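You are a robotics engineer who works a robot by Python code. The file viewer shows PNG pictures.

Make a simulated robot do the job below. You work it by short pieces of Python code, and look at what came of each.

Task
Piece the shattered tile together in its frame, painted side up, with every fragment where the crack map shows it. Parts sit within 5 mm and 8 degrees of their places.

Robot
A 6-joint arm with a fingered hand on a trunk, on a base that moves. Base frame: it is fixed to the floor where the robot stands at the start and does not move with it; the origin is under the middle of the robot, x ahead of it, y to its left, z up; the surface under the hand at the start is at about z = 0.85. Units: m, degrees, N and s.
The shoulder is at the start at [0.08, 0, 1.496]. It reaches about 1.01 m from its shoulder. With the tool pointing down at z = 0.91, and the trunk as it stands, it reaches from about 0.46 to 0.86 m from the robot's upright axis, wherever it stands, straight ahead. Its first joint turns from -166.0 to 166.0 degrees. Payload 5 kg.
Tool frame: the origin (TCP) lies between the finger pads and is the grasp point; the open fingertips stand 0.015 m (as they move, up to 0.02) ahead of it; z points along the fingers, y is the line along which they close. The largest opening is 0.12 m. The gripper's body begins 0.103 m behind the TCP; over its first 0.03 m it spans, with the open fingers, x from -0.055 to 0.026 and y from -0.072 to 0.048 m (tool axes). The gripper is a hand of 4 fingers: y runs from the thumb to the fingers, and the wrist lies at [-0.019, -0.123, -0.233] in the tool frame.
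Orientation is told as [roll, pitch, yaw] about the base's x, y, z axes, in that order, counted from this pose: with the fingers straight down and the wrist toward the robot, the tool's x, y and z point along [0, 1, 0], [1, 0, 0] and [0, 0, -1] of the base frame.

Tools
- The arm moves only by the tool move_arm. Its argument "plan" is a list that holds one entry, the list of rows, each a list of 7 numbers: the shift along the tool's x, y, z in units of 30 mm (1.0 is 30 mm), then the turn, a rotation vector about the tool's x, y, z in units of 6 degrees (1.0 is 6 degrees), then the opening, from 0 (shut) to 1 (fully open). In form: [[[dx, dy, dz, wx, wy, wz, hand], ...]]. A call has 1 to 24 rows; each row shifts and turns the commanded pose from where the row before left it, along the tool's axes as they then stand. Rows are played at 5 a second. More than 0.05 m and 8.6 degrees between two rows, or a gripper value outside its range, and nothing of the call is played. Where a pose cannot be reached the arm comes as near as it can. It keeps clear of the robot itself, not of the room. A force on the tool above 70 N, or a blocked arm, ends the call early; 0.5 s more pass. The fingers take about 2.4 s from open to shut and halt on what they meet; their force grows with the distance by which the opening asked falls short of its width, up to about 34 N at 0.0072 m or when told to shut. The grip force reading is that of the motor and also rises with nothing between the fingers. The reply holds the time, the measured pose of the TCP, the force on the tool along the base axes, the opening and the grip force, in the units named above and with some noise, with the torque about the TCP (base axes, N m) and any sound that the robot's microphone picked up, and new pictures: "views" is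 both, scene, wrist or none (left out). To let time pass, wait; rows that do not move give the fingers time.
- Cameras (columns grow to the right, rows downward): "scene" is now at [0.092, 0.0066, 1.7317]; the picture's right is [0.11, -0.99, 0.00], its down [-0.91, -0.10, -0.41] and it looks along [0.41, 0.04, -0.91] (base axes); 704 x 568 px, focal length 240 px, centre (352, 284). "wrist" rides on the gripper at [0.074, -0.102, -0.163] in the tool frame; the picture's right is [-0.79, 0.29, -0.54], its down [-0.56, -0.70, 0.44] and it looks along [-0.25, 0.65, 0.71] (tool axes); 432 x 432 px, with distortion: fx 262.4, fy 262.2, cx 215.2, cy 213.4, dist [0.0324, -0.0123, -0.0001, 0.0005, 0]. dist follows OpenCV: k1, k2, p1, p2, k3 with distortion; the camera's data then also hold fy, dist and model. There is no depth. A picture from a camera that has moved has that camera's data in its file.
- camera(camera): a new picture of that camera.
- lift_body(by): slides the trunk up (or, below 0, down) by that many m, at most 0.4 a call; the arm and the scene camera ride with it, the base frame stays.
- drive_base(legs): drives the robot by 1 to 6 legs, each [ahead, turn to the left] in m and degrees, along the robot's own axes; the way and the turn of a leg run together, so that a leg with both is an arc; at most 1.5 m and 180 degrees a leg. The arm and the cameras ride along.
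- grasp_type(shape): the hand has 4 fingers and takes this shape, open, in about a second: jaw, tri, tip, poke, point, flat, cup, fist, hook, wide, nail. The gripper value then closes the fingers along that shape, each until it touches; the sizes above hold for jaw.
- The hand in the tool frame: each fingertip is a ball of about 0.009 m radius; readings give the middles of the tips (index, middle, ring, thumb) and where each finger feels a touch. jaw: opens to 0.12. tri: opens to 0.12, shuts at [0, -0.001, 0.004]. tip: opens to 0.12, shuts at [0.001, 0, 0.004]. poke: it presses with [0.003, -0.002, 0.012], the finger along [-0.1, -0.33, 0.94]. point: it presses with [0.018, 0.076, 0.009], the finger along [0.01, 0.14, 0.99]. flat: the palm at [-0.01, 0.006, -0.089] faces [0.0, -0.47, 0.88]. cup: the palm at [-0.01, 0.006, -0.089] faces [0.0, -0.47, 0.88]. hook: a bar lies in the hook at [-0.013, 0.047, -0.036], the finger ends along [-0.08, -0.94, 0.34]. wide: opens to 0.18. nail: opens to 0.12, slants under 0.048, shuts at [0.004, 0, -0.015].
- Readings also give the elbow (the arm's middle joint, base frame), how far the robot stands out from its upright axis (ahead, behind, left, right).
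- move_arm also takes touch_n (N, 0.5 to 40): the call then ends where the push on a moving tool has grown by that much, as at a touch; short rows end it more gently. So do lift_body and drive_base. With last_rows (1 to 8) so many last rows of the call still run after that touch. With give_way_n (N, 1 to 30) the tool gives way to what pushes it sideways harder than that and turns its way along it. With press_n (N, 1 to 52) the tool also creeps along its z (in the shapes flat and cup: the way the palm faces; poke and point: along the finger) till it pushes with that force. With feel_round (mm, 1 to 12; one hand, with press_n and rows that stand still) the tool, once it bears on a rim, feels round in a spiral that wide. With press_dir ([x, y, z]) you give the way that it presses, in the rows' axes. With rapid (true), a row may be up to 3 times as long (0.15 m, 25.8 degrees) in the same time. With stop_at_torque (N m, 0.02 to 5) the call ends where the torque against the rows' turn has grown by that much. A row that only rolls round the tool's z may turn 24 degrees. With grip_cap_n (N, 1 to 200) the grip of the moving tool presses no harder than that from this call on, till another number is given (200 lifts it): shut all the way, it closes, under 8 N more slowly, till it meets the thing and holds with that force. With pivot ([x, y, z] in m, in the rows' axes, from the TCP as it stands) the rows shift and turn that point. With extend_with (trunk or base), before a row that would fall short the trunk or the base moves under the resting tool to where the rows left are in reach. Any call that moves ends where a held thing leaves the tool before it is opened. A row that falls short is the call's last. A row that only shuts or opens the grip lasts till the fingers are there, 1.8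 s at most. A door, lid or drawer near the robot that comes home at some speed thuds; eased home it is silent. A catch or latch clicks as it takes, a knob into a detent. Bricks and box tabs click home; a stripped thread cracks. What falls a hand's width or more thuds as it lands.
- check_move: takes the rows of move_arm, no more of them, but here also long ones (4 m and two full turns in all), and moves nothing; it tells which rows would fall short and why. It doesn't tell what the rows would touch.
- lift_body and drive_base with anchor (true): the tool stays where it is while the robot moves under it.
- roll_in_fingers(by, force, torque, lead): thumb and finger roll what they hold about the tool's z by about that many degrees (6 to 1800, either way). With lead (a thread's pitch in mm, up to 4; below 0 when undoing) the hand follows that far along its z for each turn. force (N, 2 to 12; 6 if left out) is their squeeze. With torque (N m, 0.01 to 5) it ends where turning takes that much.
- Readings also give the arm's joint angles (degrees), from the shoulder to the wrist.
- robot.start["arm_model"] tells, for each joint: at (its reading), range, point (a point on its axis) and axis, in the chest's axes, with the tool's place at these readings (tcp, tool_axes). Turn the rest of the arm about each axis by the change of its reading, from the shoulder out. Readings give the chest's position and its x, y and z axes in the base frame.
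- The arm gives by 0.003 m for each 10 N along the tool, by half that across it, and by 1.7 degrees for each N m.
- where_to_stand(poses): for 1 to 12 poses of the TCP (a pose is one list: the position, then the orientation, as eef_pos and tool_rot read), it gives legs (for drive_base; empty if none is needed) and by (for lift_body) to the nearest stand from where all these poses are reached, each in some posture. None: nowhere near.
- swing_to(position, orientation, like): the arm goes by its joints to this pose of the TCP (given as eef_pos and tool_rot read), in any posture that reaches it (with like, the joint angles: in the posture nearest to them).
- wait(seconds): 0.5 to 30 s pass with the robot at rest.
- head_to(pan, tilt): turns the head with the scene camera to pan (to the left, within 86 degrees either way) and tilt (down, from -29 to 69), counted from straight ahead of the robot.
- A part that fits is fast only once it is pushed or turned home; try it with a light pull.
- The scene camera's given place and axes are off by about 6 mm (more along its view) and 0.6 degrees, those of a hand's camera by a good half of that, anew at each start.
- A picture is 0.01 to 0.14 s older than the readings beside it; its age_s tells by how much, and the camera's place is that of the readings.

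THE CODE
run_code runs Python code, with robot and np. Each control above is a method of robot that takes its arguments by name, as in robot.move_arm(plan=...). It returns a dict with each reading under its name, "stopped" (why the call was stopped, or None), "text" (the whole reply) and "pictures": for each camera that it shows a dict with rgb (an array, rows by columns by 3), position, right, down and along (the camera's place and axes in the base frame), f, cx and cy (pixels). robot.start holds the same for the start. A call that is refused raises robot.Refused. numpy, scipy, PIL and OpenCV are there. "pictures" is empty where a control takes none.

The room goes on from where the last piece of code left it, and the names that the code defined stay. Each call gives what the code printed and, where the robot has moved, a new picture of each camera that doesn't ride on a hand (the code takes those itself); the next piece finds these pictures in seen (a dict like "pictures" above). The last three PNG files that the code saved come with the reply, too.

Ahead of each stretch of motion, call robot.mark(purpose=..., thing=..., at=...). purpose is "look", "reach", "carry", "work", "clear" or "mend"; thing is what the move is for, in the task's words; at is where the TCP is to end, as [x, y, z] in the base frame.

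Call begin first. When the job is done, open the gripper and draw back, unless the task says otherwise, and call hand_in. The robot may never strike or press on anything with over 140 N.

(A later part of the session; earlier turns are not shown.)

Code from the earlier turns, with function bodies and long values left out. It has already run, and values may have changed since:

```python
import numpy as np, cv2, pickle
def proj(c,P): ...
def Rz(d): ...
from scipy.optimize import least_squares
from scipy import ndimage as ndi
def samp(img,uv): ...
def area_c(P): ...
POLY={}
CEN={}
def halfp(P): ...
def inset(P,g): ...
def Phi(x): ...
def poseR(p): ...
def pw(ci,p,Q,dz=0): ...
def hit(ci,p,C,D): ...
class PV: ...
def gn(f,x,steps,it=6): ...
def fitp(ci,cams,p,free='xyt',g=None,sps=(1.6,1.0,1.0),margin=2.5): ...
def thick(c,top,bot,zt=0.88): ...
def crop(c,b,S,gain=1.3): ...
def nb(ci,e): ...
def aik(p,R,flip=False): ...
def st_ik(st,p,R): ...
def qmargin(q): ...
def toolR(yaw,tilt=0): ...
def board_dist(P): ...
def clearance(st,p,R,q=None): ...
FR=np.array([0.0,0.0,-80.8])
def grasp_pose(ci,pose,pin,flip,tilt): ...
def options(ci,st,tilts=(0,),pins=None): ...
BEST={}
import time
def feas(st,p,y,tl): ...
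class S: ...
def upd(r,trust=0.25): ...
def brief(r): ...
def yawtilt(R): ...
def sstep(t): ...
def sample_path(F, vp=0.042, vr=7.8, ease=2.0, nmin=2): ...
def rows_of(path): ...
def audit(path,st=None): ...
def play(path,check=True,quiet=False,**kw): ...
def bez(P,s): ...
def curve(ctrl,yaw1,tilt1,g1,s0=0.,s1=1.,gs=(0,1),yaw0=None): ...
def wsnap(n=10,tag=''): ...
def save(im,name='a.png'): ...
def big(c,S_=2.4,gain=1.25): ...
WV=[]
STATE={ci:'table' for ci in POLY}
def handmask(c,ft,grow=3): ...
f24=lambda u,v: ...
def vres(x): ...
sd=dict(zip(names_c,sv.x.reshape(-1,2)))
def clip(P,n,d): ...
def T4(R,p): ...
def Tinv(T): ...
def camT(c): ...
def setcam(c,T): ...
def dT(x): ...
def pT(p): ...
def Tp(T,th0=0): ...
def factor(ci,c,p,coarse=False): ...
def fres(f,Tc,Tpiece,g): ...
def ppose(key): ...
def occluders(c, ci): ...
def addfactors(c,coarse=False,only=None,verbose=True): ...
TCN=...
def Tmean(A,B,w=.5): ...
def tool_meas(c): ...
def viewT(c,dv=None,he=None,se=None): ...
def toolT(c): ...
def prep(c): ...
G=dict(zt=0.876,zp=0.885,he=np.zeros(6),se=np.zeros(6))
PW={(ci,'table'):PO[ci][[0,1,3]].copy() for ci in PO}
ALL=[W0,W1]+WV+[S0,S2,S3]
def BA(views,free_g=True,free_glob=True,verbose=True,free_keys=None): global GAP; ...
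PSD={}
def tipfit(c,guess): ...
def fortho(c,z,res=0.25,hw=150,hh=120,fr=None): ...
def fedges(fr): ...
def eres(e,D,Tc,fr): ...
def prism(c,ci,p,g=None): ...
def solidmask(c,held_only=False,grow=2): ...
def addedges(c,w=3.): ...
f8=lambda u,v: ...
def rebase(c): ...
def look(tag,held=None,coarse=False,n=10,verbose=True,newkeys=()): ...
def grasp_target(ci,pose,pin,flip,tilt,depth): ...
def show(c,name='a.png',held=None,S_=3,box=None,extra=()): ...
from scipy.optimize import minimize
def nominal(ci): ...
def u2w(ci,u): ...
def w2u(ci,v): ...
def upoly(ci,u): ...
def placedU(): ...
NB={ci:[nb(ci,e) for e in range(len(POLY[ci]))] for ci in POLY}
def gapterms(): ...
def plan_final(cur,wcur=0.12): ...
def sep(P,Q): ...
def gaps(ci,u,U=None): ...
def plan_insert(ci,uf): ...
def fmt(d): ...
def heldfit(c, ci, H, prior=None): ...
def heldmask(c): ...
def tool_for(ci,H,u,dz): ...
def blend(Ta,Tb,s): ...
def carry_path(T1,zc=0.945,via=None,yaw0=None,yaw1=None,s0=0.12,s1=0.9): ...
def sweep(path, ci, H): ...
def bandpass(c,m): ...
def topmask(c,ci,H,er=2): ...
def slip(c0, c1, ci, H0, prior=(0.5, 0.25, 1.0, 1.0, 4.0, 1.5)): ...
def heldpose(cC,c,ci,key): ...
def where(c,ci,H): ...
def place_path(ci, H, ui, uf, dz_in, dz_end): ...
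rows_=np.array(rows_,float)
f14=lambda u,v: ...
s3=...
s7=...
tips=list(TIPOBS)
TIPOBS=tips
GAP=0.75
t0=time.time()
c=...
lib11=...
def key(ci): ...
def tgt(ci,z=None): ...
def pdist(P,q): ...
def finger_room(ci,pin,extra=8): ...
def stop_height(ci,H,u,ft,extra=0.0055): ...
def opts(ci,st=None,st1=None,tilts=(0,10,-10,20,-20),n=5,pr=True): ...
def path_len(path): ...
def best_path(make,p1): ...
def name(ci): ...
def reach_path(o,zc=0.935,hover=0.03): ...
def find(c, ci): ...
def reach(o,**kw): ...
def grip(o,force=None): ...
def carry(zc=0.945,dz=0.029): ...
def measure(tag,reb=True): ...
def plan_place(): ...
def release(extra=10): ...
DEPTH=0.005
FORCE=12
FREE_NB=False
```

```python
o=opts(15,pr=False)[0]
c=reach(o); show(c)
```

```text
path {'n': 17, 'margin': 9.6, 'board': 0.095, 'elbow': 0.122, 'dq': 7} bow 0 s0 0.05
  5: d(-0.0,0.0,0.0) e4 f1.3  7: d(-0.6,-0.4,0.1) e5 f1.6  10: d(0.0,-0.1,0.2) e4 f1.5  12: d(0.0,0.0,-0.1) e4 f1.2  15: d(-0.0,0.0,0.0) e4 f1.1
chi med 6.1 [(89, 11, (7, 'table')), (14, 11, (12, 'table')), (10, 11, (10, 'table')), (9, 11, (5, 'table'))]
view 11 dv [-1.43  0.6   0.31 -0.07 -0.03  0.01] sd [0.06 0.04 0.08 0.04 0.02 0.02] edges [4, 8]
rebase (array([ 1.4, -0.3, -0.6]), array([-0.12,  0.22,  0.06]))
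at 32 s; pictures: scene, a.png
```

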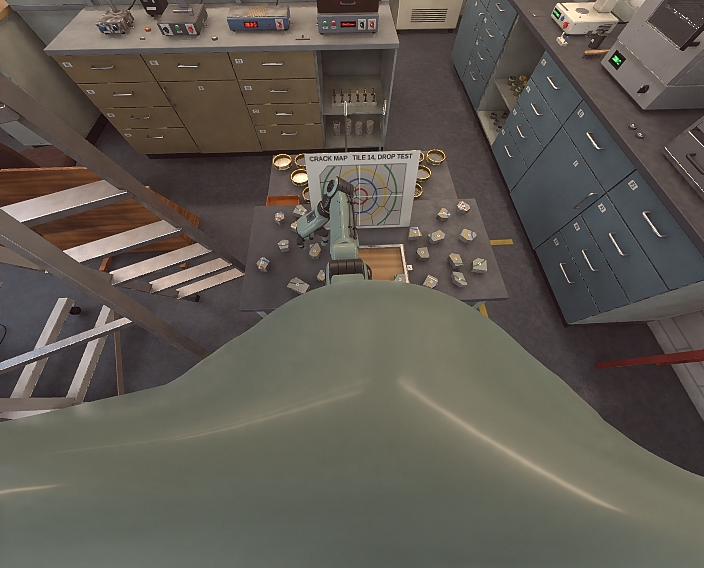

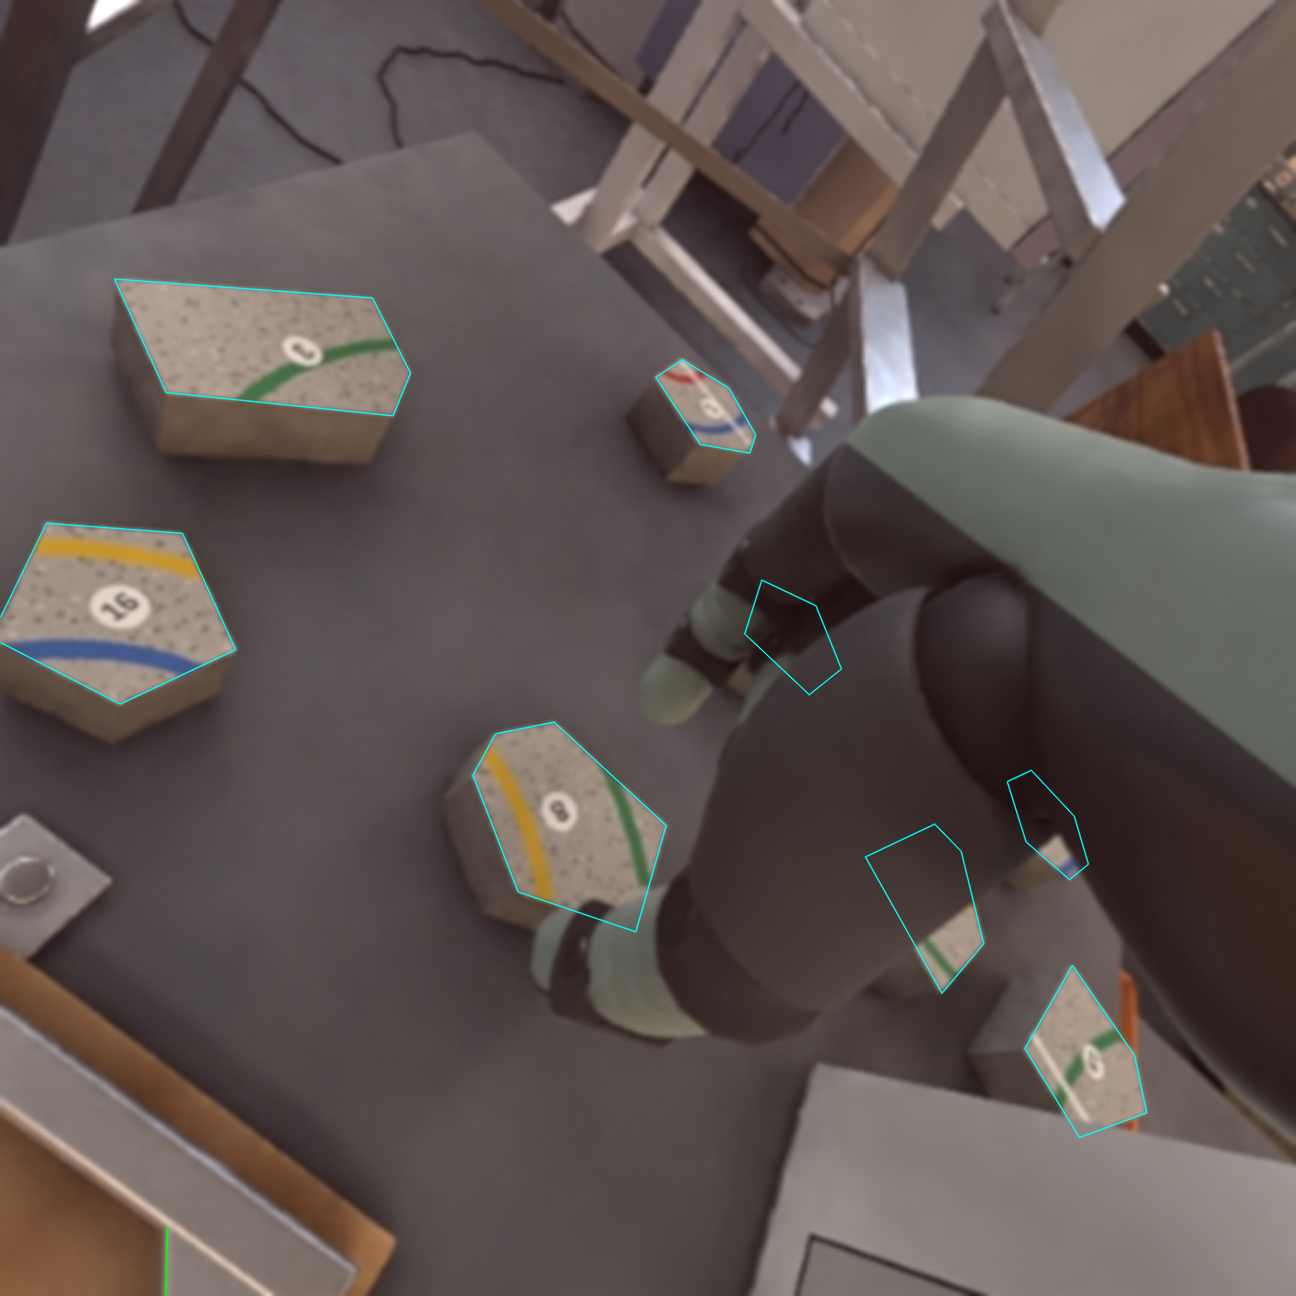

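```python
BA(ALL); print(rebase(WV[-1]))
c=grip(o)
c=carry(); ui,uf,h=plan_place(); show(c,held=S.H)
```

```text
he [1.96 4.04 2.29 0.33 0.1  0.03] [0.64 0.59 0.91 0.05 0.04 0.05] 
se [-1.11  2.04 18.55  0.31  0.04 -0.19] zt,zp,g [8.7833e+02 8.8742e+02 7.6000e-01] [1.13 1.48 0.01] 
fr [381.18, -23.19, -80.85, 872.9, 120.57, 90.62, 10.91, 23.93] [0.44 0.41 0.08 1.14 0.17 0.12 0.12 0.3 ]
chi med 1.7 [(37, 11, (7, 'table')), (23, 1, (16, 'table')), (20, 10, (17, 'table')), (20, 0, (16, 'table'))]
(array([-0.9, -0.9,  0.3]), array([-0.09,  0.04,  0.01]))
grasp error mm [-0.7  0.3 -1.1]
{'t': 34.6, 'eef_pos': [0.4325, 0.2228, 0.8773], 'tool_rot': [-0.1, -0.4, 109.3], 'contact_force': [0.7, -0.6, -0.1], 'moment': [0.02, -0.02, 0.0], 'finger_gap': 0.0387, 'finger_force': 11.8, 'joint angles': [-10.4, 36.8, 0.0, 45.7, 36.9, -89.0, -101.7]} 
    mean force: [0.14, -0.03, 0.24]
    touch: [[0.0012, 0.0214, 0.0048], -, -, [0.0023, -0.0233, 0.0037]]
    joints allow a turn about the tool's z of: [210.0, -20.0]
closure {'d': array([-0.49, -0.33,  0.  , -0.16, -0.  , -0.  ]), 'sd': array([0.09, 0.07, 0.05, 0.18, 0.02, 0.02]), 'e': 5.2, 'frac': np.float64(0.87)} w 44.0
path {'n': 29, 'margin': 10.3, 'board': 0.085, 'elbow': 0.122, 'dq': 8} bow 0 s0 0.1
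sweep 0.005
{'t': 41.3, 'eef_pos': [0.3281, -0.083, 0.9157], 'tool_rot': [-0.4, -0.2, -83.2], 'contact_force': [0.5, -0.3, -1.4], 'moment': [0.01, -0.01, -0.03], 'finger_gap': 0.038, 'finger_force': 12.3, 'joint angles': [-5.2, 3.8, 0.0, 102.1, -38.1, -102.0, 78.8]} 
    touch: [[0.0026, 0.0208, 0.005], -, -, [0.001, -0.0234, 0.0042]]
    joints allow a turn about the tool's z of: [20.0, -170.0]
  1: d(0.1,0.1,0.2) e4 f1.9  2: d(0.0,0.0,0.0) e5 f1.5  3: d(0.0,0.0,-0.1) e5 f1.4  4: d(-0.1,-0.1,0.0) e5 f1.5  6: d(0.1,0.0,-0.6) e5 f1.9  17: d(0.1,0.1,0.1) e4 f1.8  18: d(-0.1,-0.0,-0.4) e4 f1.4  19: d(-0.1,0.0,0.3) e5 f1.1
chi med 8.2 [(20, 14, (17, 'table')), (18, 14, ('edge', 2)), (16, 14, (3, 'table')), (12, 14, (6, 'table'))]
view 14 dv [ 0.34 -0.03  0.05  0.06 -0.1  -0.  ] sd [0.1  0.09 0.11 0.01 0.02 0.02] edges [0, 1, 2, 5, 6, 7]
slip {'d': array([ 0.25,  0.07, -0.23,  0.38, -1.11, -0.1 ]), 'sd': array([0.1 , 0.17, 0.23, 0.21, 0.2 , 0.15]), 'ncc': 0.985}
rebase (array([-0.6,  1.2,  0.1]), array([ 0.16,  0.2 , -0.1 ]))
held u [-3.35  1.68 -0.54] bottom [-3.62  1.14] dz 29.5 tilt [0.44 1.38] {16: 4.61, 'B': 2.38}
final [ 0.18 -0.78 -0.46] {16: 0.45, 'B': 0.49} later gaps [0.57 1.82] | insert [-1.75  1.68 -0.52] {16: 2.92, 'B': 2.94} | stop 0.0167 16
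at 41 s; pictures: scene, a.png
```

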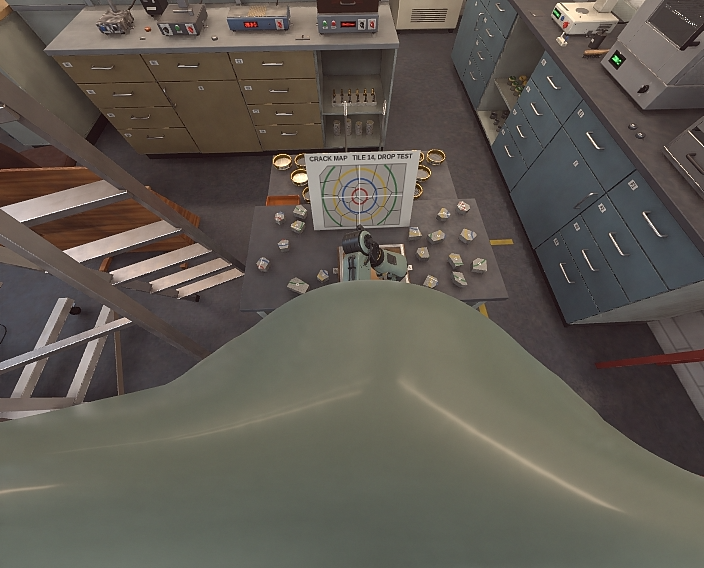

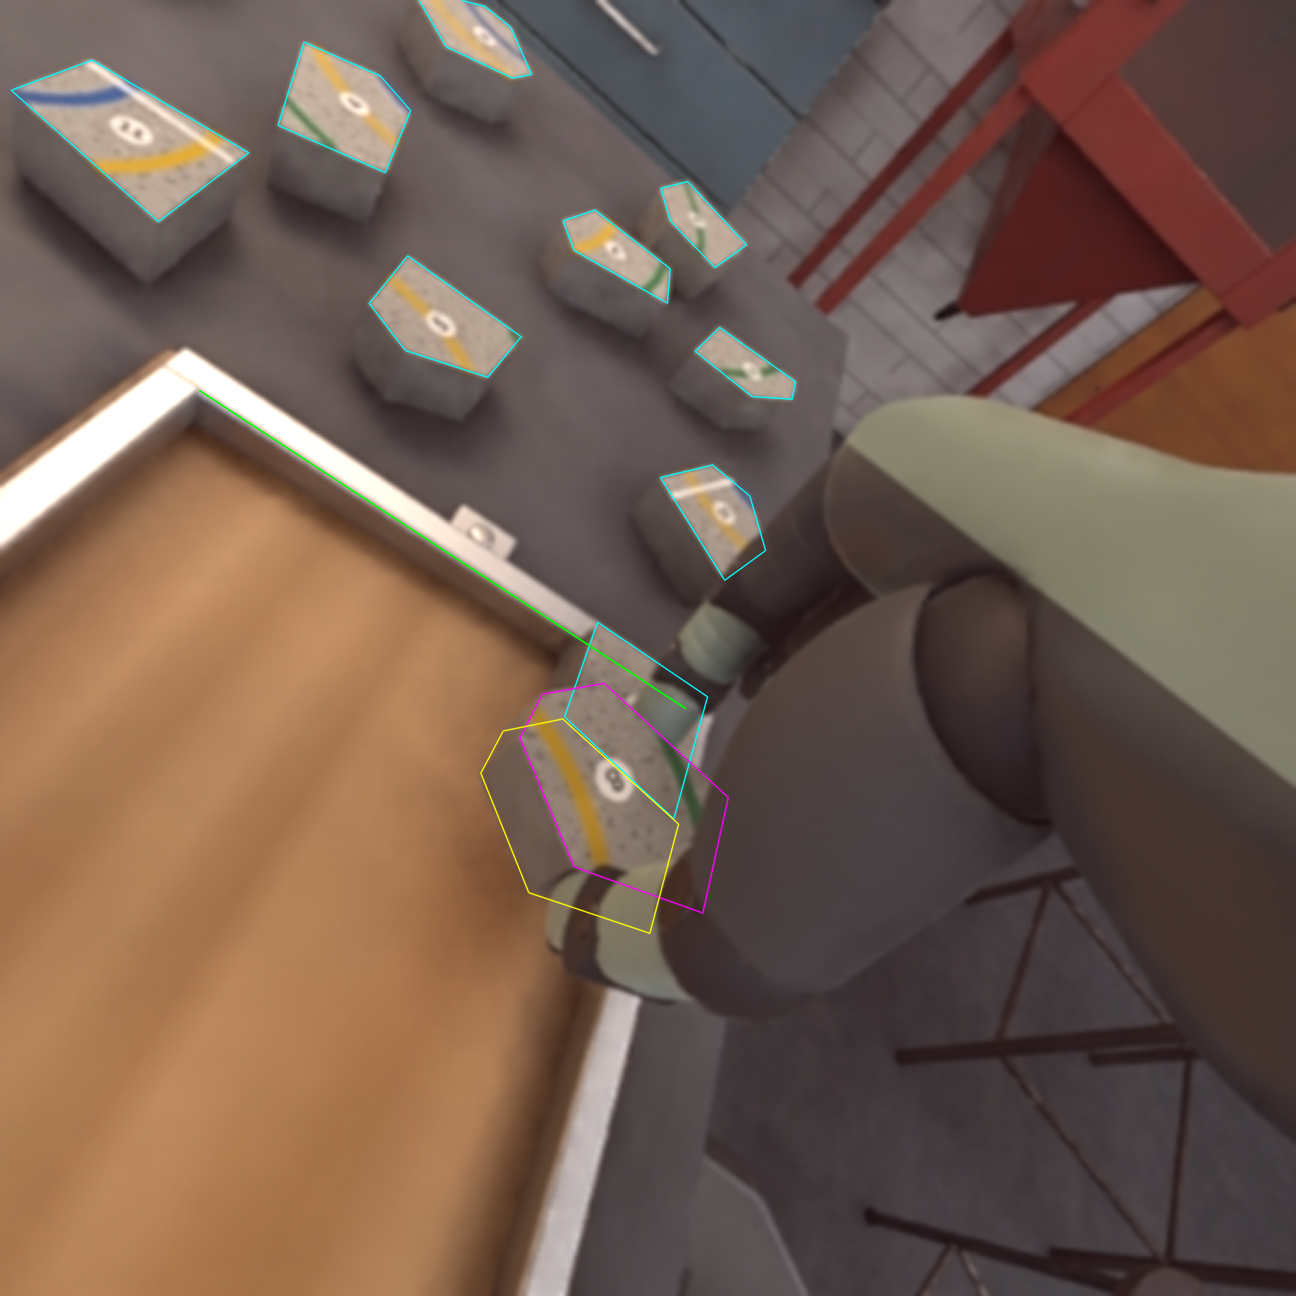

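```python
def plan_final(cur,wcur=0.12,rim_min=.5,nb_min=.6):
    U=placedU(); U.pop(cur,None); fr=[c for c in POLY if c not in U]; ix={c:3*i for i,c in enumerate(fr)}; A=[];b=[];w=[];own=[];mn=[]
    for ci,cj,g0,a,bb in gapterms():
        if ci in U and (cj==0 or cj in U): continue
        row=np.zeros(3*len(fr))
        for k,co in ((ci,a),(cj,bb)):
            if k in U: g0+=co@U[k]
            elif k: row[ix[k]:ix[k]+3]=co
        o=cur in (ci,cj) and all(k in U or k in (0,cur) for k in (ci,cj))
        A.append(row);b.append(g0);own.append(o);w.append(wcur if o else .35 if cj==0 else 1.); mn.append((rim_min if cj==0 else nb_min) if o else .5)
    A=np.array(A);b=np.array(b);w=np.array(w);own=np.array(own); mn=np.array(mn); sc=np.tile([1/2.2,1/2.2,1/1.3],len(fr))
    def f(x):
        g=A@x+b; e=w*np.exp(-(g-1.5)/.6); h=np.maximum(0,mn-g); z=x*sc
        return e.sum()+200*(h**2).sum()+.08*(z**2).sum()+.25*(z**6).sum(), A.T@(-e/.6-400*h)+(.16*z+1.5*z**5)*sc
    x=minimize(f,np.zeros(3*len(fr)),jac=True,method='L-BFGS-B').x; g=A@x+b
    return x[ix[cur]:ix[cur]+3],(g[~own].min() if (~own).any() else 9,np.median(g[~own]) if (~own).any() else 9)
def plan_place():
    ci=S.o['ci']; ft=np.array(S.r['fingertips']); uf,gi=plan_final(ci); h,who=stop_height(ci,S.H,uf,ft)
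    if h>0.009: uf,gi=plan_final(ci,rim_min=1.2)
    ui=plan_insert(ci,uf)
    print('final',np.round(uf,2),fmt(gaps(ci,uf)),'later gaps',np.round(gi,2),'| insert',np.round(ui,2),fmt(gaps(ci,ui)),'| stop',round(h,4),who)
    return ui,uf,h
def reclose():
    cC=S.cC; ci=S.o['ci']; H,info=heldfit(cC,ci,Tinv(toolT(cC))@pT(ppose(cC['key'])),[3,3,.05,3,.02,.02]); cC['held']=H
BA(ALL); reclose(); T_before=toolT(WV[-1])
r=robot.wait(seconds=0.5); upd(r,0); brief(r)
c=measure('hoverplace15b'); print('moved',np.round((toolT(c)[:3,3]-T_before[:3,3])*1000,2)); ui,uf,h=plan_place()
```

```text
he [1.67 3.86 2.03 0.33 0.13 0.01] [0.62 0.53 0.81 0.04 0.04 0.04] 
se [-1.63  2.72 18.04  0.36  0.06 -0.2 ] zt,zp,g [8.7841e+02 8.8748e+02 7.5000e-01] [1.1  1.46 0.01] 
fr [381.28, -22.95, -80.81, 872.98, 120.59, 90.83, 10.79, 24.22] [0.27 0.25 0.07 1.11 0.15 0.1  0.11 0.29]
chi med 1.6 [(24, 1, (16, 'table')), (22, 10, (17, 'table')), (21, 0, (16, 'table')), (21, 1, (5, 'table'))]
{'t': 41.8, 'eef_pos': [0.3282, -0.0828, 0.9159], 'tool_rot': [-0.3, -0.1, -83.1], 'contact_force': [0.0, -0.4, -1.1], 'moment': [-0.04, -0.03, 0.01], 'finger_gap': 0.038, 'finger_force': 11.7, 'joint angles': [-5.2, 3.8, 0.0, 102.2, -38.1, -102.0, 78.7]} 
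    mean force: [0.26, 0.3, -1.63]
    touch: [[0.0017, 0.0217, 0.005], -, -, [0.0012, -0.023, 0.0046]]
  1: d(0.0,0.1,0.1) e4 f1.9  2: d(0.1,0.0,0.2) e5 f1.4  3: d(0.0,-0.0,-0.1) e5 f1.4  4: d(-0.0,-0.0,-0.0) e5 f1.4  6: d(0.1,0.0,-0.4) e4 f1.8  17: d(0.1,-0.0,0.0) e4 f1.9  18: d(-0.0,-0.1,-0.2) e4 f1.5  19: d(-0.1,-0.0,0.4) e5 f1.1
chi med 4.7 [(19, 15, (17, 'table')), (12, 15, (3, 'table')), (11, 15, ('edge', 2)), (11, 15, (19, 'table'))]
view 15 dv [ 0.13 -0.05  0.67  0.03 -0.09 -0.01] sd [0.1  0.08 0.1  0.01 0.02 0.02] edges [0, 1, 2, 5, 6, 7]
slip {'d': array([ 0.23,  0.16, -0.15,  0.06, -0.98, -0.23]), 'sd': array([0.1 , 0.16, 0.23, 0.21, 0.19, 0.15]), 'ncc': 0.986}
rebase (array([-0.1,  0.2, -0.4]), array([ 0.02, -0.05,  0.1 ]))
held u [-3.33  1.65 -0.32] bottom [-3.46  1.17] dz 28.9 tilt [0.12 1.19] {16: 4.35, 'B': 2.66}
moved [ 0.2  -0.01 -0.52]
final [ 0.03 -0.3  -0.31] {16: 0.6, 'B': 1.2} later gaps [0.69 1.75] | insert [-1.82  1.62 -0.53] {16: 2.94, 'B': 3.06} | stop 0.0168 16
at 42 s; pictures: scene
```

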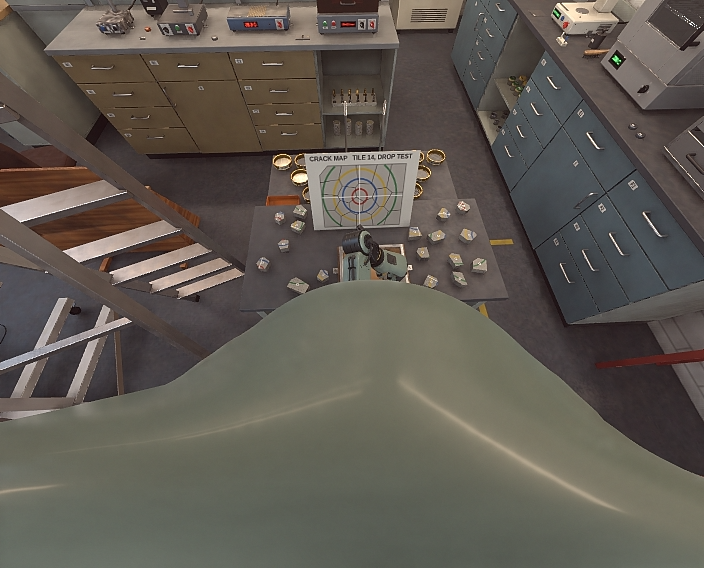

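```python
def lower(ui,uf,h,dz_in=0.024):
    ci=S.o['ci']; robot.mark(purpose='carry',thing=name(ci),at=tool_for(ci,S.H,uf,h)[:3,3].tolist())
    path=place_path(ci,S.H,ui,uf,dz_in,h); path+=[path[-1]]*2
    r=play(path,touch_n=3); print('dev',np.round(S.dev*1000,1))
    return measure('down%d'%ci,reb=False)
c=lower(ui,uf,h); show(c,held=S.H,S_=7,box=(130,170,290,360))
```

```text
{'t': 43.3, 'eef_pos': [0.3279, -0.0878, 0.9036], 'tool_rot': [1.0, -0.6, -83.5], 'contact_force': [0.5, 0.7, -2.2], 'moment': [0.01, 0.02, 0.0], 'finger_gap': 0.038, 'finger_force': 12.0, 'joint angles': [-4.9, 2.7, 0.0, 101.1, -38.2, -99.3, 80.8]} 
    mean force: [-0.07, 0.06, -1.26]
    touch: [[0.0017, 0.0218, 0.0054], -, -, [0.0006, -0.0236, 0.0045]]
    joints allow a turn about the tool's z of: [30.0, -180.0]
dev [ 1.7 -1.2  1. ]
  1: d(0.1,0.1,0.3) e4 f1.9  2: d(0.1,0.0,0.1) e5 f1.3  3: d(0.0,-0.0,-0.1) e5 f1.3  4: d(-0.1,0.0,0.0) e5 f1.4  6: d(0.1,-0.0,-0.4) e4 f1.8  17: d(0.1,0.1,-0.2) e4 f1.8  18: d(0.0,-0.0,-0.2) e4 f1.5  19: d(-0.1,-0.0,0.4) e4 f1.1
chi med 7.2 [(22, 16, (17, 'table')), (15, 16, (19, 'table')), (15, 16, (3, 'table')), (13, 16, ('edge', 2))]
view 16 dv [-0.14 -0.27 -0.78 -0.01 -0.08 -0.03] sd [0.11 0.09 0.11 0.02 0.02 0.02] edges [1, 2, 5, 6, 7]
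slip {'d': array([ 0.22,  0.14, -0.1 ,  0.07, -0.82, -0.36]), 'sd': array([0.1 , 0.16, 0.23, 0.22, 0.2 , 0.15]), 'ncc': 0.985}
held u [ 0.43  0.52 -0.55] bottom [0.52 0.64] dz 17.6 tilt [-0.18 -0.31] {16: 0.45, 'B': 2.08}
at 43 s; pictures: scene, a.png
```

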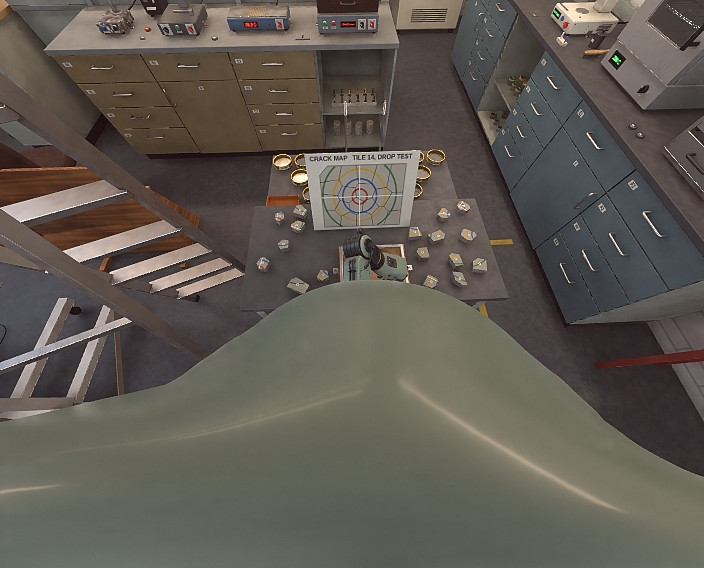

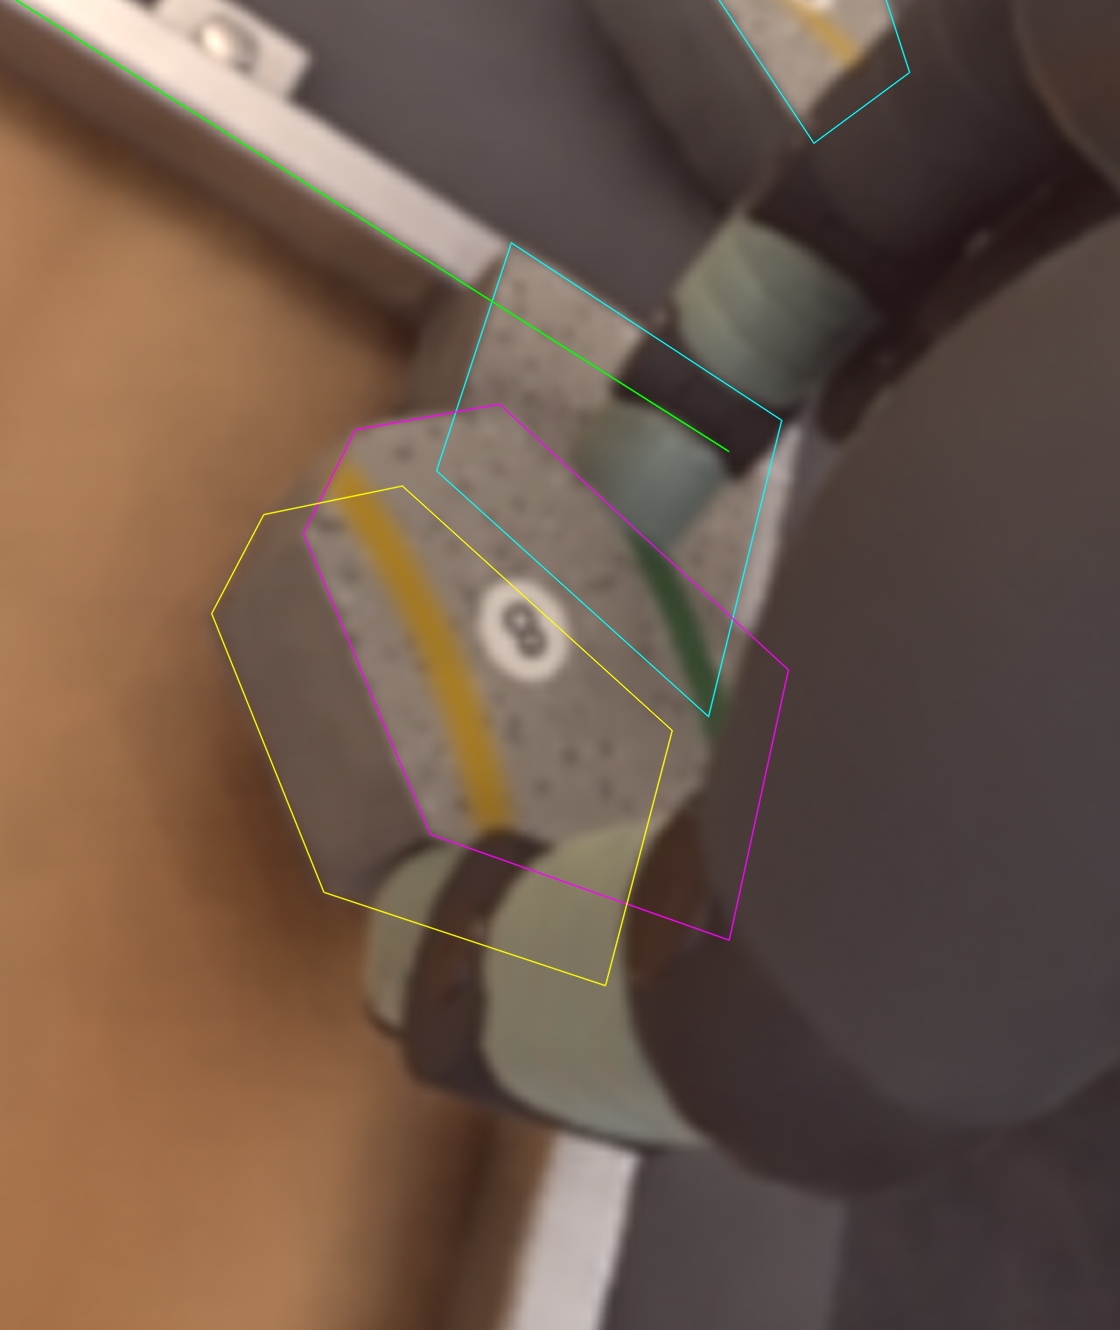

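```python
c=release(); show(c,S_=7,box=(130,170,290,360))
```

```text
{'t': 44.8, 'eef_pos': [0.3279, -0.0879, 0.904], 'tool_rot': [1.0, -0.6, -83.5], 'contact_force': [0.5, -0.6, 0.2], 'moment': [0.02, 0.03, 0.03], 'finger_gap': 0.0532, 'finger_force': 0.1, 'joint angles': [-4.9, 2.8, 0.0, 101.2, -38.2, -99.4, 80.8]} 
    mean force: [0.05, -0.03, -0.44]
    joints allow a turn about the tool's z of: [30.0, -180.0]
  1: d(0.0,0.1,0.4) e4 f1.9  2: d(0.1,0.0,0.2) e5 f1.3  3: d(0.0,0.0,-0.1) e5 f1.4  4: d(-0.0,-0.0,-0.0) e5 f1.4  6: d(0.0,-0.0,-0.4) e4 f1.8  15: d(-0.0,0.0,0.0) e5 f1.1  16: d(0.5,-0.3,-1.7) e8 f0.8  17: d(0.1,0.1,0.1) e4 f1.8  18: d(-0.0,-0.0,-0.0) e4 f1.5  19: d(-0.2,-0.0,0.5) e4 f1.0
chi med 6.3 [(60, 17, (16, 'placed')), (20, 17, (17, 'table')), (19, 17, (19, 'table')), (14, 17, (3, 'table'))]
view 17 dv [-0.26 -0.37 -0.36 -0.02 -0.07 -0.03] sd [0.1  0.08 0.1  0.01 0.02 0.02] edges [1, 2, 5, 6, 7]
seated u [ 0.93  1.7  -2.5 ] {16: -0.38, 'B': 2.68} fit
at 45 s; pictures: scene, a.png
```

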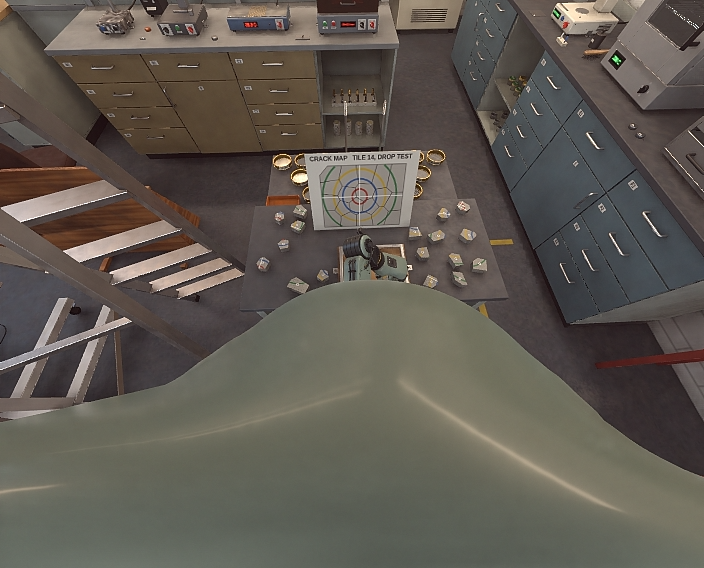

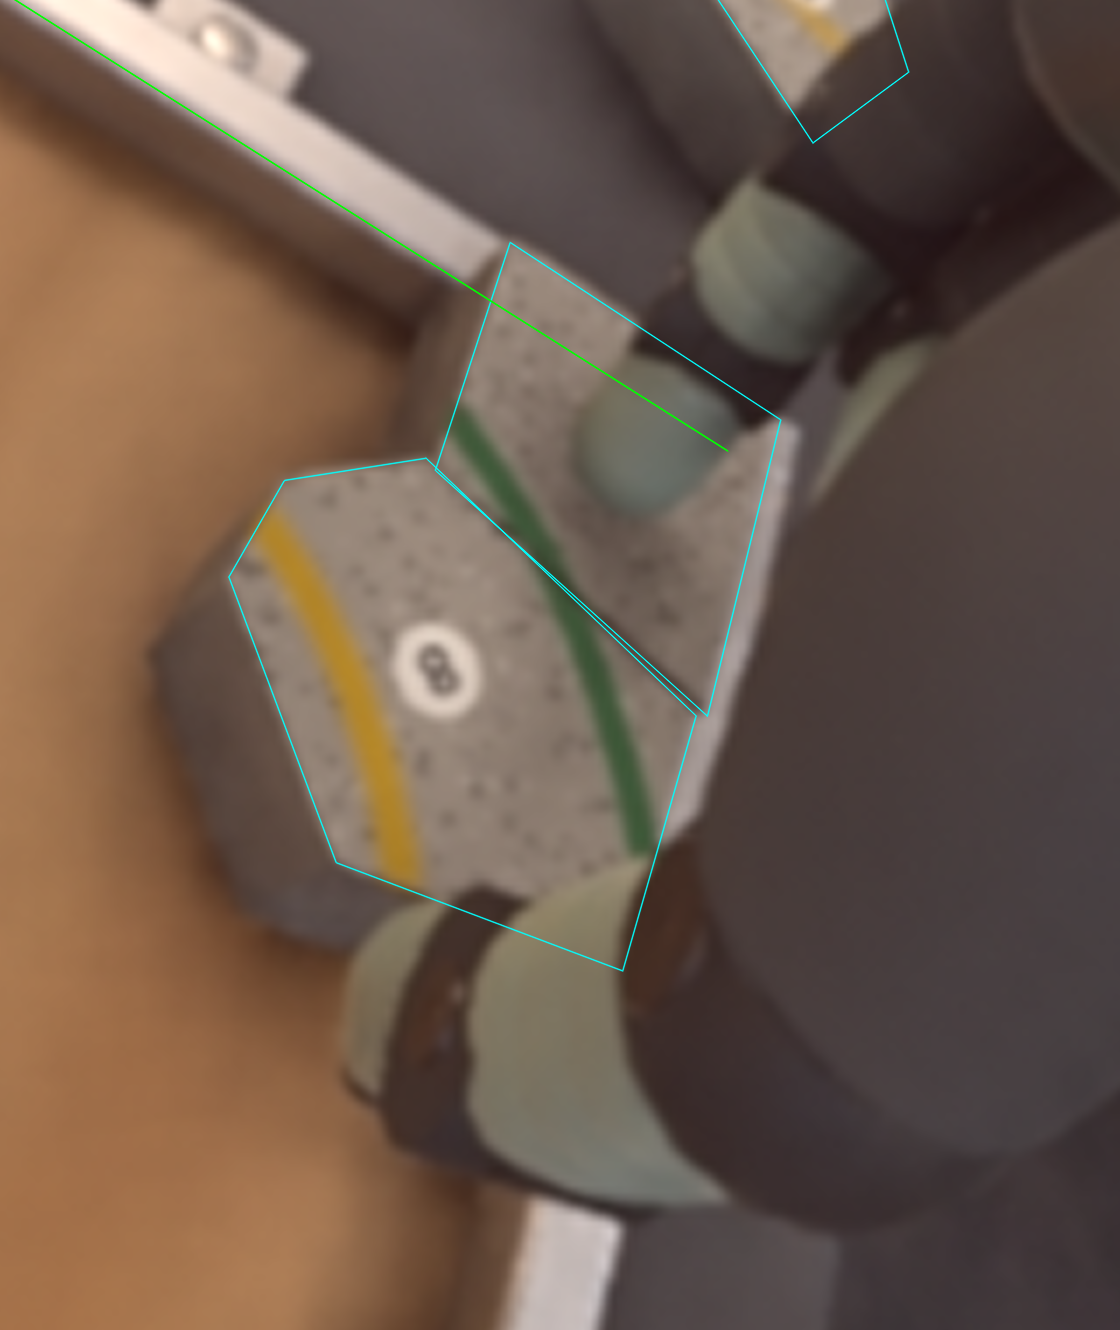

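```python
# label geometry from clean views
def labelfit(c,k):
    p=ppose(k); x,vs=fitp(k[0],[c],p,'xyt',sps=(1,)); p=x[:6]
    g_=np.stack(np.meshgrid(np.arange(-9,9.01,.25),np.arange(-9,9.01,.25)),-1); I=samp(c['f32'],proj(c,pw(k[0],p,g_+CEN[k[0]])))[...,2]
    m=np.linalg.norm(g_,axis=-1)>4.6
    s=least_squares(lambda a:(a[3]+(a[4]-a[3])*Phi((a[2]-np.linalg.norm(g_-a[:2],axis=-1))/a[5])-I)[m],[0,0,6,130,210,.7],loss='soft_l1',f_scale=5)
    return np.round(s.x,2),np.round(area_c(inset(POLY[k[0]],.75))[1]-CEN[k[0]],2)
for vi,k in ((3,(16,'table2')),(1,(16,'table')),(11,(15,'table')),(11,(12,'table')),(1,(5,'table')),(1,(7,'table')),(6,(19,'table')),(0,(12,'table'))):
    print(vi,k,labelfit(WV[vi],k))
```

```text
3 (16, 'table2') (array([ -0.83,  25.35, -49.58, 101.8 , 208.73,   6.28]), array([0.01, 0.03]))
1 (16, 'table') (array([1.1000e-01, 9.9000e-01, 5.6500e+00, 1.0421e+02, 1.5173e+02,
       6.8000e-01]), array([0.01, 0.03]))
11 (15, 'table') (array([  0.71,   4.51,   5.71, 100.17, 138.3 ,   0.45]), array([-0.  ,  0.03]))
11 (12, 'table') (array([  6.89,  -1.15, -54.74, 108.19, 208.72,   5.57]), array([ 0.01, -0.  ]))
1 (5, 'table') (array([ -2.05,  -4.12,   5.5 ,  98.44, 145.32,   0.3 ]), array([-0.03, -0.03]))
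1 (7, 'table') (array([ -1.21, -18.19,  14.58, 102.31, 149.84,   1.29]), array([-0.01, -0.02]))
6 (19, 'table') (array([-10.18,  44.48, -33.93, 106.45, 208.21,   7.13]), array([-0.02,  0.06]))
0 (12, 'table') (array([  0.46,   0.27,   5.63, 108.5 , 158.77,   0.67]), array([ 0.01, -0.  ]))
at 45 s; pictures: none, as the robot has not moved
```

```python
for ci in (16,15,5,12): print(ci,'seed',np.round(sd[ci]-CEN[ci],2),'vertex mean',np.round(inset(POLY[ci],.75).mean(0)-CEN[ci],2),np.round(POLY[ci].mean(0)-CEN[ci],2))
```

```text
16 seed [-0.39  0.58] vertex mean [-0.09  0.94] [-0.1   0.95]
15 seed [0.46 3.83] vertex mean [0.69 4.8 ] [0.69 4.88]
5 seed [-2.31 -5.49] vertex mean [-2.22 -4.31] [-2.27 -4.38]
12 seed [0.76 0.3 ] vertex mean [0.42 0.01] [0.43 0.01]
at 45 s; pictures: none, as the robot has not moved
```

```python
s3=open('lib3.py').read()
s3=s3.replace("s.w0=1.*(np.linalg.norm(Q-CEN[ci],axis=1)>6.5+1.5*sp*s.sr); s.w=s.w0.copy()",
"""s.tex=TEX.get(ci) if ('dist' in c and usetex) else None
        s.w0=1.*(np.linalg.norm(Q-POLY[ci].mean(0),axis=1)>5.8+2*sp*s.sx.max(1))
        if s.tex is not None: s.w0[:]=1
        stt=c.get('state',{})
        if stt.get(ci,'').startswith('placed'):
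            for cj in NB[ci]:
                if cj and stt.get(cj,'').startswith('placed'):
                    e=NB[ci].index(cj); s.w0*=(Q@s.N[e]-s.d[e]+g<-2.0*min(sp,1.3)*s.se[:,e])
        s.w=s.w0.copy(); s.frac*=s.w0.mean()""")
s3=s3.replace("mask=None,wt=1.):","mask=None,wt=1.,usetex=True):")
s3=s3.replace("        return np.c_[ins,L,ins[:,None]*s.Qn,(1-ins),(1-ins)[:,None]*s.E,(1-ins)[:,None]*s.T]",
"""        B=np.c_[ins,L,ins[:,None]*s.Qn,(1-ins),(1-ins)[:,None]*s.E,(1-ins)[:,None]*s.T]
        if s.tex is not None:
            q=(Q-CEN[s.ci]+50)*4; B=np.c_[B,ins*ndi.map_coordinates(s.tex[0 if sp<1.3 else 1],[q[:,1],q[:,0]],order=1),ins[:,None]*np.c_[s.Qn**2,s.Qn.prod(1)]]
        return B""")
s3+=r'''
def maketex(ci,c,k):
    x,vs=None,None; old=TEX.pop(ci,None)
    x,vs=fitp(ci,[c],ppose(k),'xyt',sps=(1,)); p=x[:6]; v=vs[0]; r=v.res(p,GAP,raw=True).mean(1)/v.co[0].mean()
    Q=hit(ci,p,v.C,v.D); inner=((Q@v.N.T-v.d+GAP)/v.se).max(1)<-1.8
    im=np.zeros((432,432)); w=np.zeros((432,432)); u=v.uv.astype(int); im[u[:,1],u[:,0]]=r*inner; w[u[:,1],u[:,0]]=inner
    far=np.zeros((432,432)); far[u[:,1],u[:,0]]=inner&(v.w0>0)
    lo=cv2.GaussianBlur(im*far,(0,0),6)/np.maximum(cv2.GaussianBlur(far,(0,0),6),1e-3); im=(im-lo)*w
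    g_=np.stack(np.meshgrid(np.arange(401)/4-50,np.arange(401)/4-50),-1); uv=proj(c,pw(ci,p,g_+CEN[ci]))
    T=ndi.map_coordinates(im,[uv[...,1],uv[...,0]],order=3)
    TEX[ci]=(T*3,cv2.GaussianBlur(T,(0,0),5)*3); return round(v.frac,2)
'''
open('lib3.py','w').write(s3); exec(s3); TEX={}
s6=open('lib6.py').read().replace("if v.frac<0.55: return None","if v.frac<(0.25 if v.tex is not None else 0.5): return None").replace("ok=f['con']>75","ok=f['con']>70")
open('lib6.py','w').write(s6); exec(s6)
t0=time.time()
for c in ALL: addfactors(c,only=[k[0] for k in c['F']],verbose=False)
WV[5]['F'].pop((16,'table2'),None)
BA(ALL)
print(maketex(16,WV[3],(16,'table2')),maketex(15,WV[11],(15,'table')))
save(np.clip(np.hstack([TEX[16][0],TEX[15][0]])*120+128,0,255).astype(np.uint8),'a.png')
for i in (9,10,14,15,16,17): addfactors(WV[i],only=[15,16])
print(time.time()-t0)
```

```text
he [ 1.73  4.    1.93  0.35  0.13 -0.  ] [0.6  0.51 0.79 0.04 0.04 0.04] 
se [-1.62  3.65 18.07  0.41  0.06 -0.21] zt,zp,g [8.7842e+02 8.8757e+02 7.6000e-01] [1.09 1.1  0.01] 
fr [381.41, -22.98, -80.73, 872.89, 120.5, 91.08, 10.76, 24.52] [0.21 0.2  0.07 1.09 0.12 0.09 0.1  0.28]
chi med 2.0 [(59, 17, (16, 'placed')), (25, 10, (17, 'table')), (25, 1, (16, 'table')), (24, '-', (4, 'table'))]
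1.0 1.05
  16: d(0.0,-0.1,0.5) e3 f0.9
  15: d(-0.0,0.0,0.2) e4 f1.0
  16: d(-0.2,0.0,0.8) e3 f0.3
  16: d(-0.2,0.2,0.3) e4 f0.3
  16: d(-0.0,0.1,0.4) e4 f0.3
  15: d(0.2,-0.1,0.1) e5 f1.0  16: d(0.3,-0.4,-0.7) e5 f0.6
52.05061078071594
at 45 s; pictures: a.png
```

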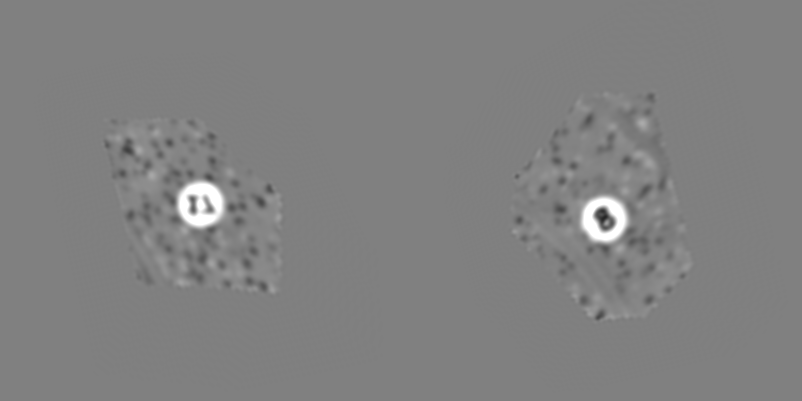

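```python
s7=open('lib7.py').read()
s7=s7.replace("    if free_glob:\n        blocks.append((lambda x:np.r_[x[:6]","""    for ka,kb,sg in TIES:
        if ka in ki or kb in ki:
            gv=lambda x,k: x[o2+3*ki[k]:o2+3*ki[k]+3] if k in ki else PW[k]*[1000,1000,1]
            blocks.append((lambda x,ka=ka,kb=kb,sg=sg:(gv(x,ka)-gv(x,kb))/sg,[o2+3*ki[k]+j for k in (ka,kb) if k in ki for j in range(3)],None))
    if free_glob:
        blocks.append((lambda x:np.r_[x[:6]""")
s7=s7.replace("keys=sorted(set(k for c in views for k in c['F'] if free_keys is None or k in free_keys))","keys=sorted(set(k for c in views for k in c['F'] if free_keys is None or k in free_keys)|set(t[1] for t in TIES if free_keys is None or t[1] in free_keys))")
open('lib7.py','w').write(s7); tips=list(TIPOBS); exec(s7); TIPOBS=tips; TIES=[]
lib12=r'''
def bump(cj,sg=(.8,.8,1.2)):
    old=key(cj); pre=old[1].rstrip('0123456789'); n=sum(1 for k in PW if k[0]==cj and k[1].startswith(pre))
    STATE[cj]=pre+str(n+2); PW[key(cj)]=PW[old].copy(); TIES.append((old,key(cj),np.array(sg))); BORN[key(cj)]=len(WV)
def local(c,newkeys=(),verbose=False):
    lo=max(0,c['id']-7); fk=[k for k,b in BORN.items() if b>=lo]+list(newkeys)
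    vs=[v for v in WV[lo:] if v is c or any(k in v['F'] for k in fk)]
    BA(vs,free_glob=False,free_keys=fk,verbose=verbose)
def look(tag,held=None,coarse=False,n=10,verbose=True,newkeys=()):
    c=wsnap(n,tag)
    if held is not None: c['held']=held.copy()
    prep(c); c['hand']=c['mask'].copy()
    if held is not None: c['mask']=c['mask']|solidmask(c,True)
    addfactors(c,coarse,verbose=False); addedges(c,3.5); local(c,newkeys)
    addfactors(c,False,verbose=verbose); addedges(c,2.5); local(c,newkeys,verbose)
    ALL.append(c)
    if verbose: print('view',c['id'],'dv',np.round(c['dv'],2),'sd',np.round(c['sd'][:3],2),'edges',list(c['E']))
    return c
def report(cs=None):
    U=placedU()
    for ci in (cs or U):
        if ci in U: print('  cell',ci,'u',np.round(U[ci],2),'sd',np.round(PSD.get(key(ci),np.zeros(3)),2),fmt(gaps(ci,U[ci])))
def release(extra=11):
    ci=S.o['ci']; robot.mark(purpose='clear',thing=name(ci),at=(S.p+[0,0,0.04]).tolist())
    r=play([(S.p.copy(),S.R.copy(),(S.o['pin']['w']+extra)/120)],check=False)
    near=[k for k in NB[ci] if k and STATE[k].startswith('placed')]
    for k in near: bump(k)
    n=sum(1 for k in PW if k[0]==ci and k[1].startswith('placed')); STATE[ci]='placed'+(str(n+2) if n else ''); PW[key(ci)]=u2w(ci,S.u); BORN[key(ci)]=len(WV)
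    c=look('released%d'%ci); print('fit' if key(ci) in c['F'] else 'NO FIT','shift on release',np.round(w2u(ci,PW[key(ci)])-S.u,2)); report([ci]+near); return c
def reach(o,**kw):
    path,a,pg=reach_path(o,**kw); assert a['margin']>-2.5 and a['board']>0.005,a
    robot.mark(purpose='reach',thing=name(o['ci']),at=pg.tolist()); r=play(path+[path[-1]],quiet=True); assert not r['stopped']
    c=look('hover%d'%o['ci'],newkeys=[key(o['ci'])],n=20); print('rebase',rebase(c)); return c
def grip(o,force=None):
    ci=o['ci']; c=WV[-1]; assert find(c,ci),'fragment not where expected'
    print('texture',maketex(ci,c,key(ci)))
    pg,yg=grasp_target(ci,ppose(key(ci)),o['pin'],o['flip'],o['tilt'],DEPTH)
    robot.mark(purpose='reach',thing=name(ci),at=pg.tolist())
    r=play(sample_path(curve([pg+[0,0,0.015],pg],yg,o['tilt'],S.g),vp=0.012,ease=1),touch_n=4,quiet=True); assert not r['stopped']
    c=look('at%d'%ci,verbose=False,n=6); assert find(c,ci),'fragment not where expected'
    print('grasp error mm',np.round((toolT(c)[:3,3]-pg)*1000,1))
    r=play([(S.p.copy(),S.R.copy(),0.0)],check=False,grip_cap_n=force or FORCE); k=key(ci); STATE[ci]='held'
    H0=Tinv(toolT(c))@pT(ppose(k)); c=look('closed%d'%ci,held=H0,verbose=False,n=16); c['key']=k
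    H,info=heldfit(c,ci,Tinv(toolT(c))@pT(ppose(k)),[3,3,.05,3,.02,.02]); c['held']=H; print('closure',info,'w',round(o['pin']['w'],1),'top z in tool %.1f'%(H[2,3]*1000))
    S.cC=c; S.H=H; S.o=o; rebase(c); return c
def carry(zc=0.948,dz=0.029):
    o=S.o; ci=o['ci']; uf,gi=plan_final(ci); ui=plan_insert(ci,uf); T1=tool_for(ci,S.H,ui,dz)
    path,a=best_path(lambda via,s0,s1:carry_path(T1,zc,via,s0=s0+.03,s1=s1),T1[:3,3]); sw=sweep(path,ci,S.H); print('sweep',sw)
    assert a['margin']>-2.5 and a['board']>0.005 and sw>0.0035,a
    robot.mark(purpose='carry',thing=name(ci),at=tool_for(ci,S.H,uf,0)[:3,3].tolist()); r=play(path+[path[-1]]*2); assert not r['stopped']
    return measure('hoverplace%d'%ci)
'''
open('lib12.py','w').write(lib12); exec(lib12); BORN={}
bump(16); BORN[key(16)]=17; BORN[key(15)]=17; c=WV[17]; c['state']=dict(STATE); c['F'].pop((16,'placed')); addfactors(c,only=[15,16])
BA(ALL); report()
DEPTH=0.0043
for ci in (19,18,17): opts(ci,n=4)
for ci in (19,18,17): opts(ci,st=S.st[:3]+(0.06,),n=2)
```

```text
  15: d(0.2,-0.1,0.1) e5 f1.0  16: d(0.3,-0.4,-0.7) e5 f0.6
he [ 1.73  3.98  1.92  0.35  0.12 -0.01] [0.6  0.51 0.79 0.04 0.04 0.04] 
se [-1.56  3.57 17.96  0.41  0.06 -0.22] zt,zp,g [8.7842e+02 8.8756e+02 7.6000e-01] [1.09 1.09 0.01] 
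fr [381.43, -22.99, -80.72, 872.88, 120.54, 91.11, 10.76, 24.54] [0.21 0.2  0.07 1.09 0.12 0.09 0.1  0.28]
chi med 2.0 [(25, 10, (17, 'table')), (25, '-', (4, 'table')), (25, 1, (16, 'table')), (24, 0, (12, 'table'))]
  cell 15 u [ 1.03  1.68 -2.28] sd [0.24 0.21 0.12] {16: 0.42, 'B': 2.99}
  cell 16 u [-0.28 -0.81 -1.25] sd [0.27 0.24 0.3 ] {15: 0.42, 'R': 1.04, 'B': 0.58}
19 0 c2.0 nb[0, 14] dev13 off0 mg9 w45 tl0 -128>-3 m1,4 board0.187 room0.063
19 1 c2.1 nb[0, 14] dev13 off0 mg9 w45 tl10 -128>-3 m6,5 board0.206 room0.063
19 2 c2.4 nb[15, 18] dev12 off0 mg14 w48 tl-10 -28>95 m15,1 board0.228 room0.057
19 3 c2.4 nb[15, 18] dev4 off0 mg14 w48 tl-20 -20>103 m15,2 board0.217 room0.060
18 0 c0.3 nb[19, 17] dev3 off0 mg13 w47 tl0 10>-83 m36,1 board0.098 room0.030
18 1 c0.5 nb[19, 17] dev7 off0 mg15 w48 tl0 14>-79 m37,4 board0.096 room0.030
18 2 c0.6 nb[19, 17] dev3 off0 mg13 w47 tl10 10>-83 m37,9 board0.100 room0.030
18 3 c1.0 nb[19, 17] dev7 off0 mg10 w48 tl10 6>-87 m38,6 board0.103 room0.030
17 0 c1.1 nb[18, 0] dev7 off0 mg11 w52 tl10 -10>-87 m5,2 board0.243 room0.054
17 1 c2.1 nb[18, 0] dev11 off4 mg8 w52 tl0 1>-75 m10,2 board0.234 room0.061
17 2 c4.3 nb[18, 0] dev15 off6 mg7 w53 tl0 5>-71 m0,4 board0.243 room0.061
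19 0 c0.5 nb[15, 18] dev4 off0 mg14 w48 tl0 -20>103 m16,1 board0.229 room0.060
19 1 c0.7 nb[15, 18] dev4 off0 mg14 w48 tl-10 -20>103 m15,5 board0.224 room0.060
18 0 c0.1 nb[19, 17] dev3 off0 mg13 w47 tl0 10>-83 m36,9 board0.098 room0.030
18 1 c0.5 nb[19, 17] dev7 off0 mg10 w48 tl0 6>-87 m35,7 board0.100 room0.030
17 0 c1.4 nb[18, 0] dev7 off2 mg8 w52 tl-10 -2>-79 m7,2 board0.195 room0.061
at 45 s; pictures: none, as the robot has not moved
```

```python
o=opts(19,pr=False)[0]
c=reach(o); show(c)
```

```text
path {'n': 10, 'margin': 1.4, 'board': 0.201, 'elbow': 0.126, 'dq': 5} bow 0 s0 0.1
  1: d(0.1,-0.1,-0.1) e4 f1.3  6: d(-0.0,0.0,-0.1) e4 f0.8  17: d(0.0,-0.1,0.0) e4 f1.2  19: d(0.0,0.1,-0.1) e5 f1.0
chi med 3.4 [(23, 18, (17, 'table')), (23, 16, (17, 'table')), (21, 17, (17, 'table')), (21, 18, (1, 'table'))]
view 18 dv [-0.4   0.87  0.68  0.05 -0.11  0.02] sd [0.05 0.08 0.1 ] edges [5, 6]
rebase (array([-1.1, -0.3,  0.2]), array([0.16, 0.08, 0.1 ]))
at 47 s; pictures: scene, a.png
```

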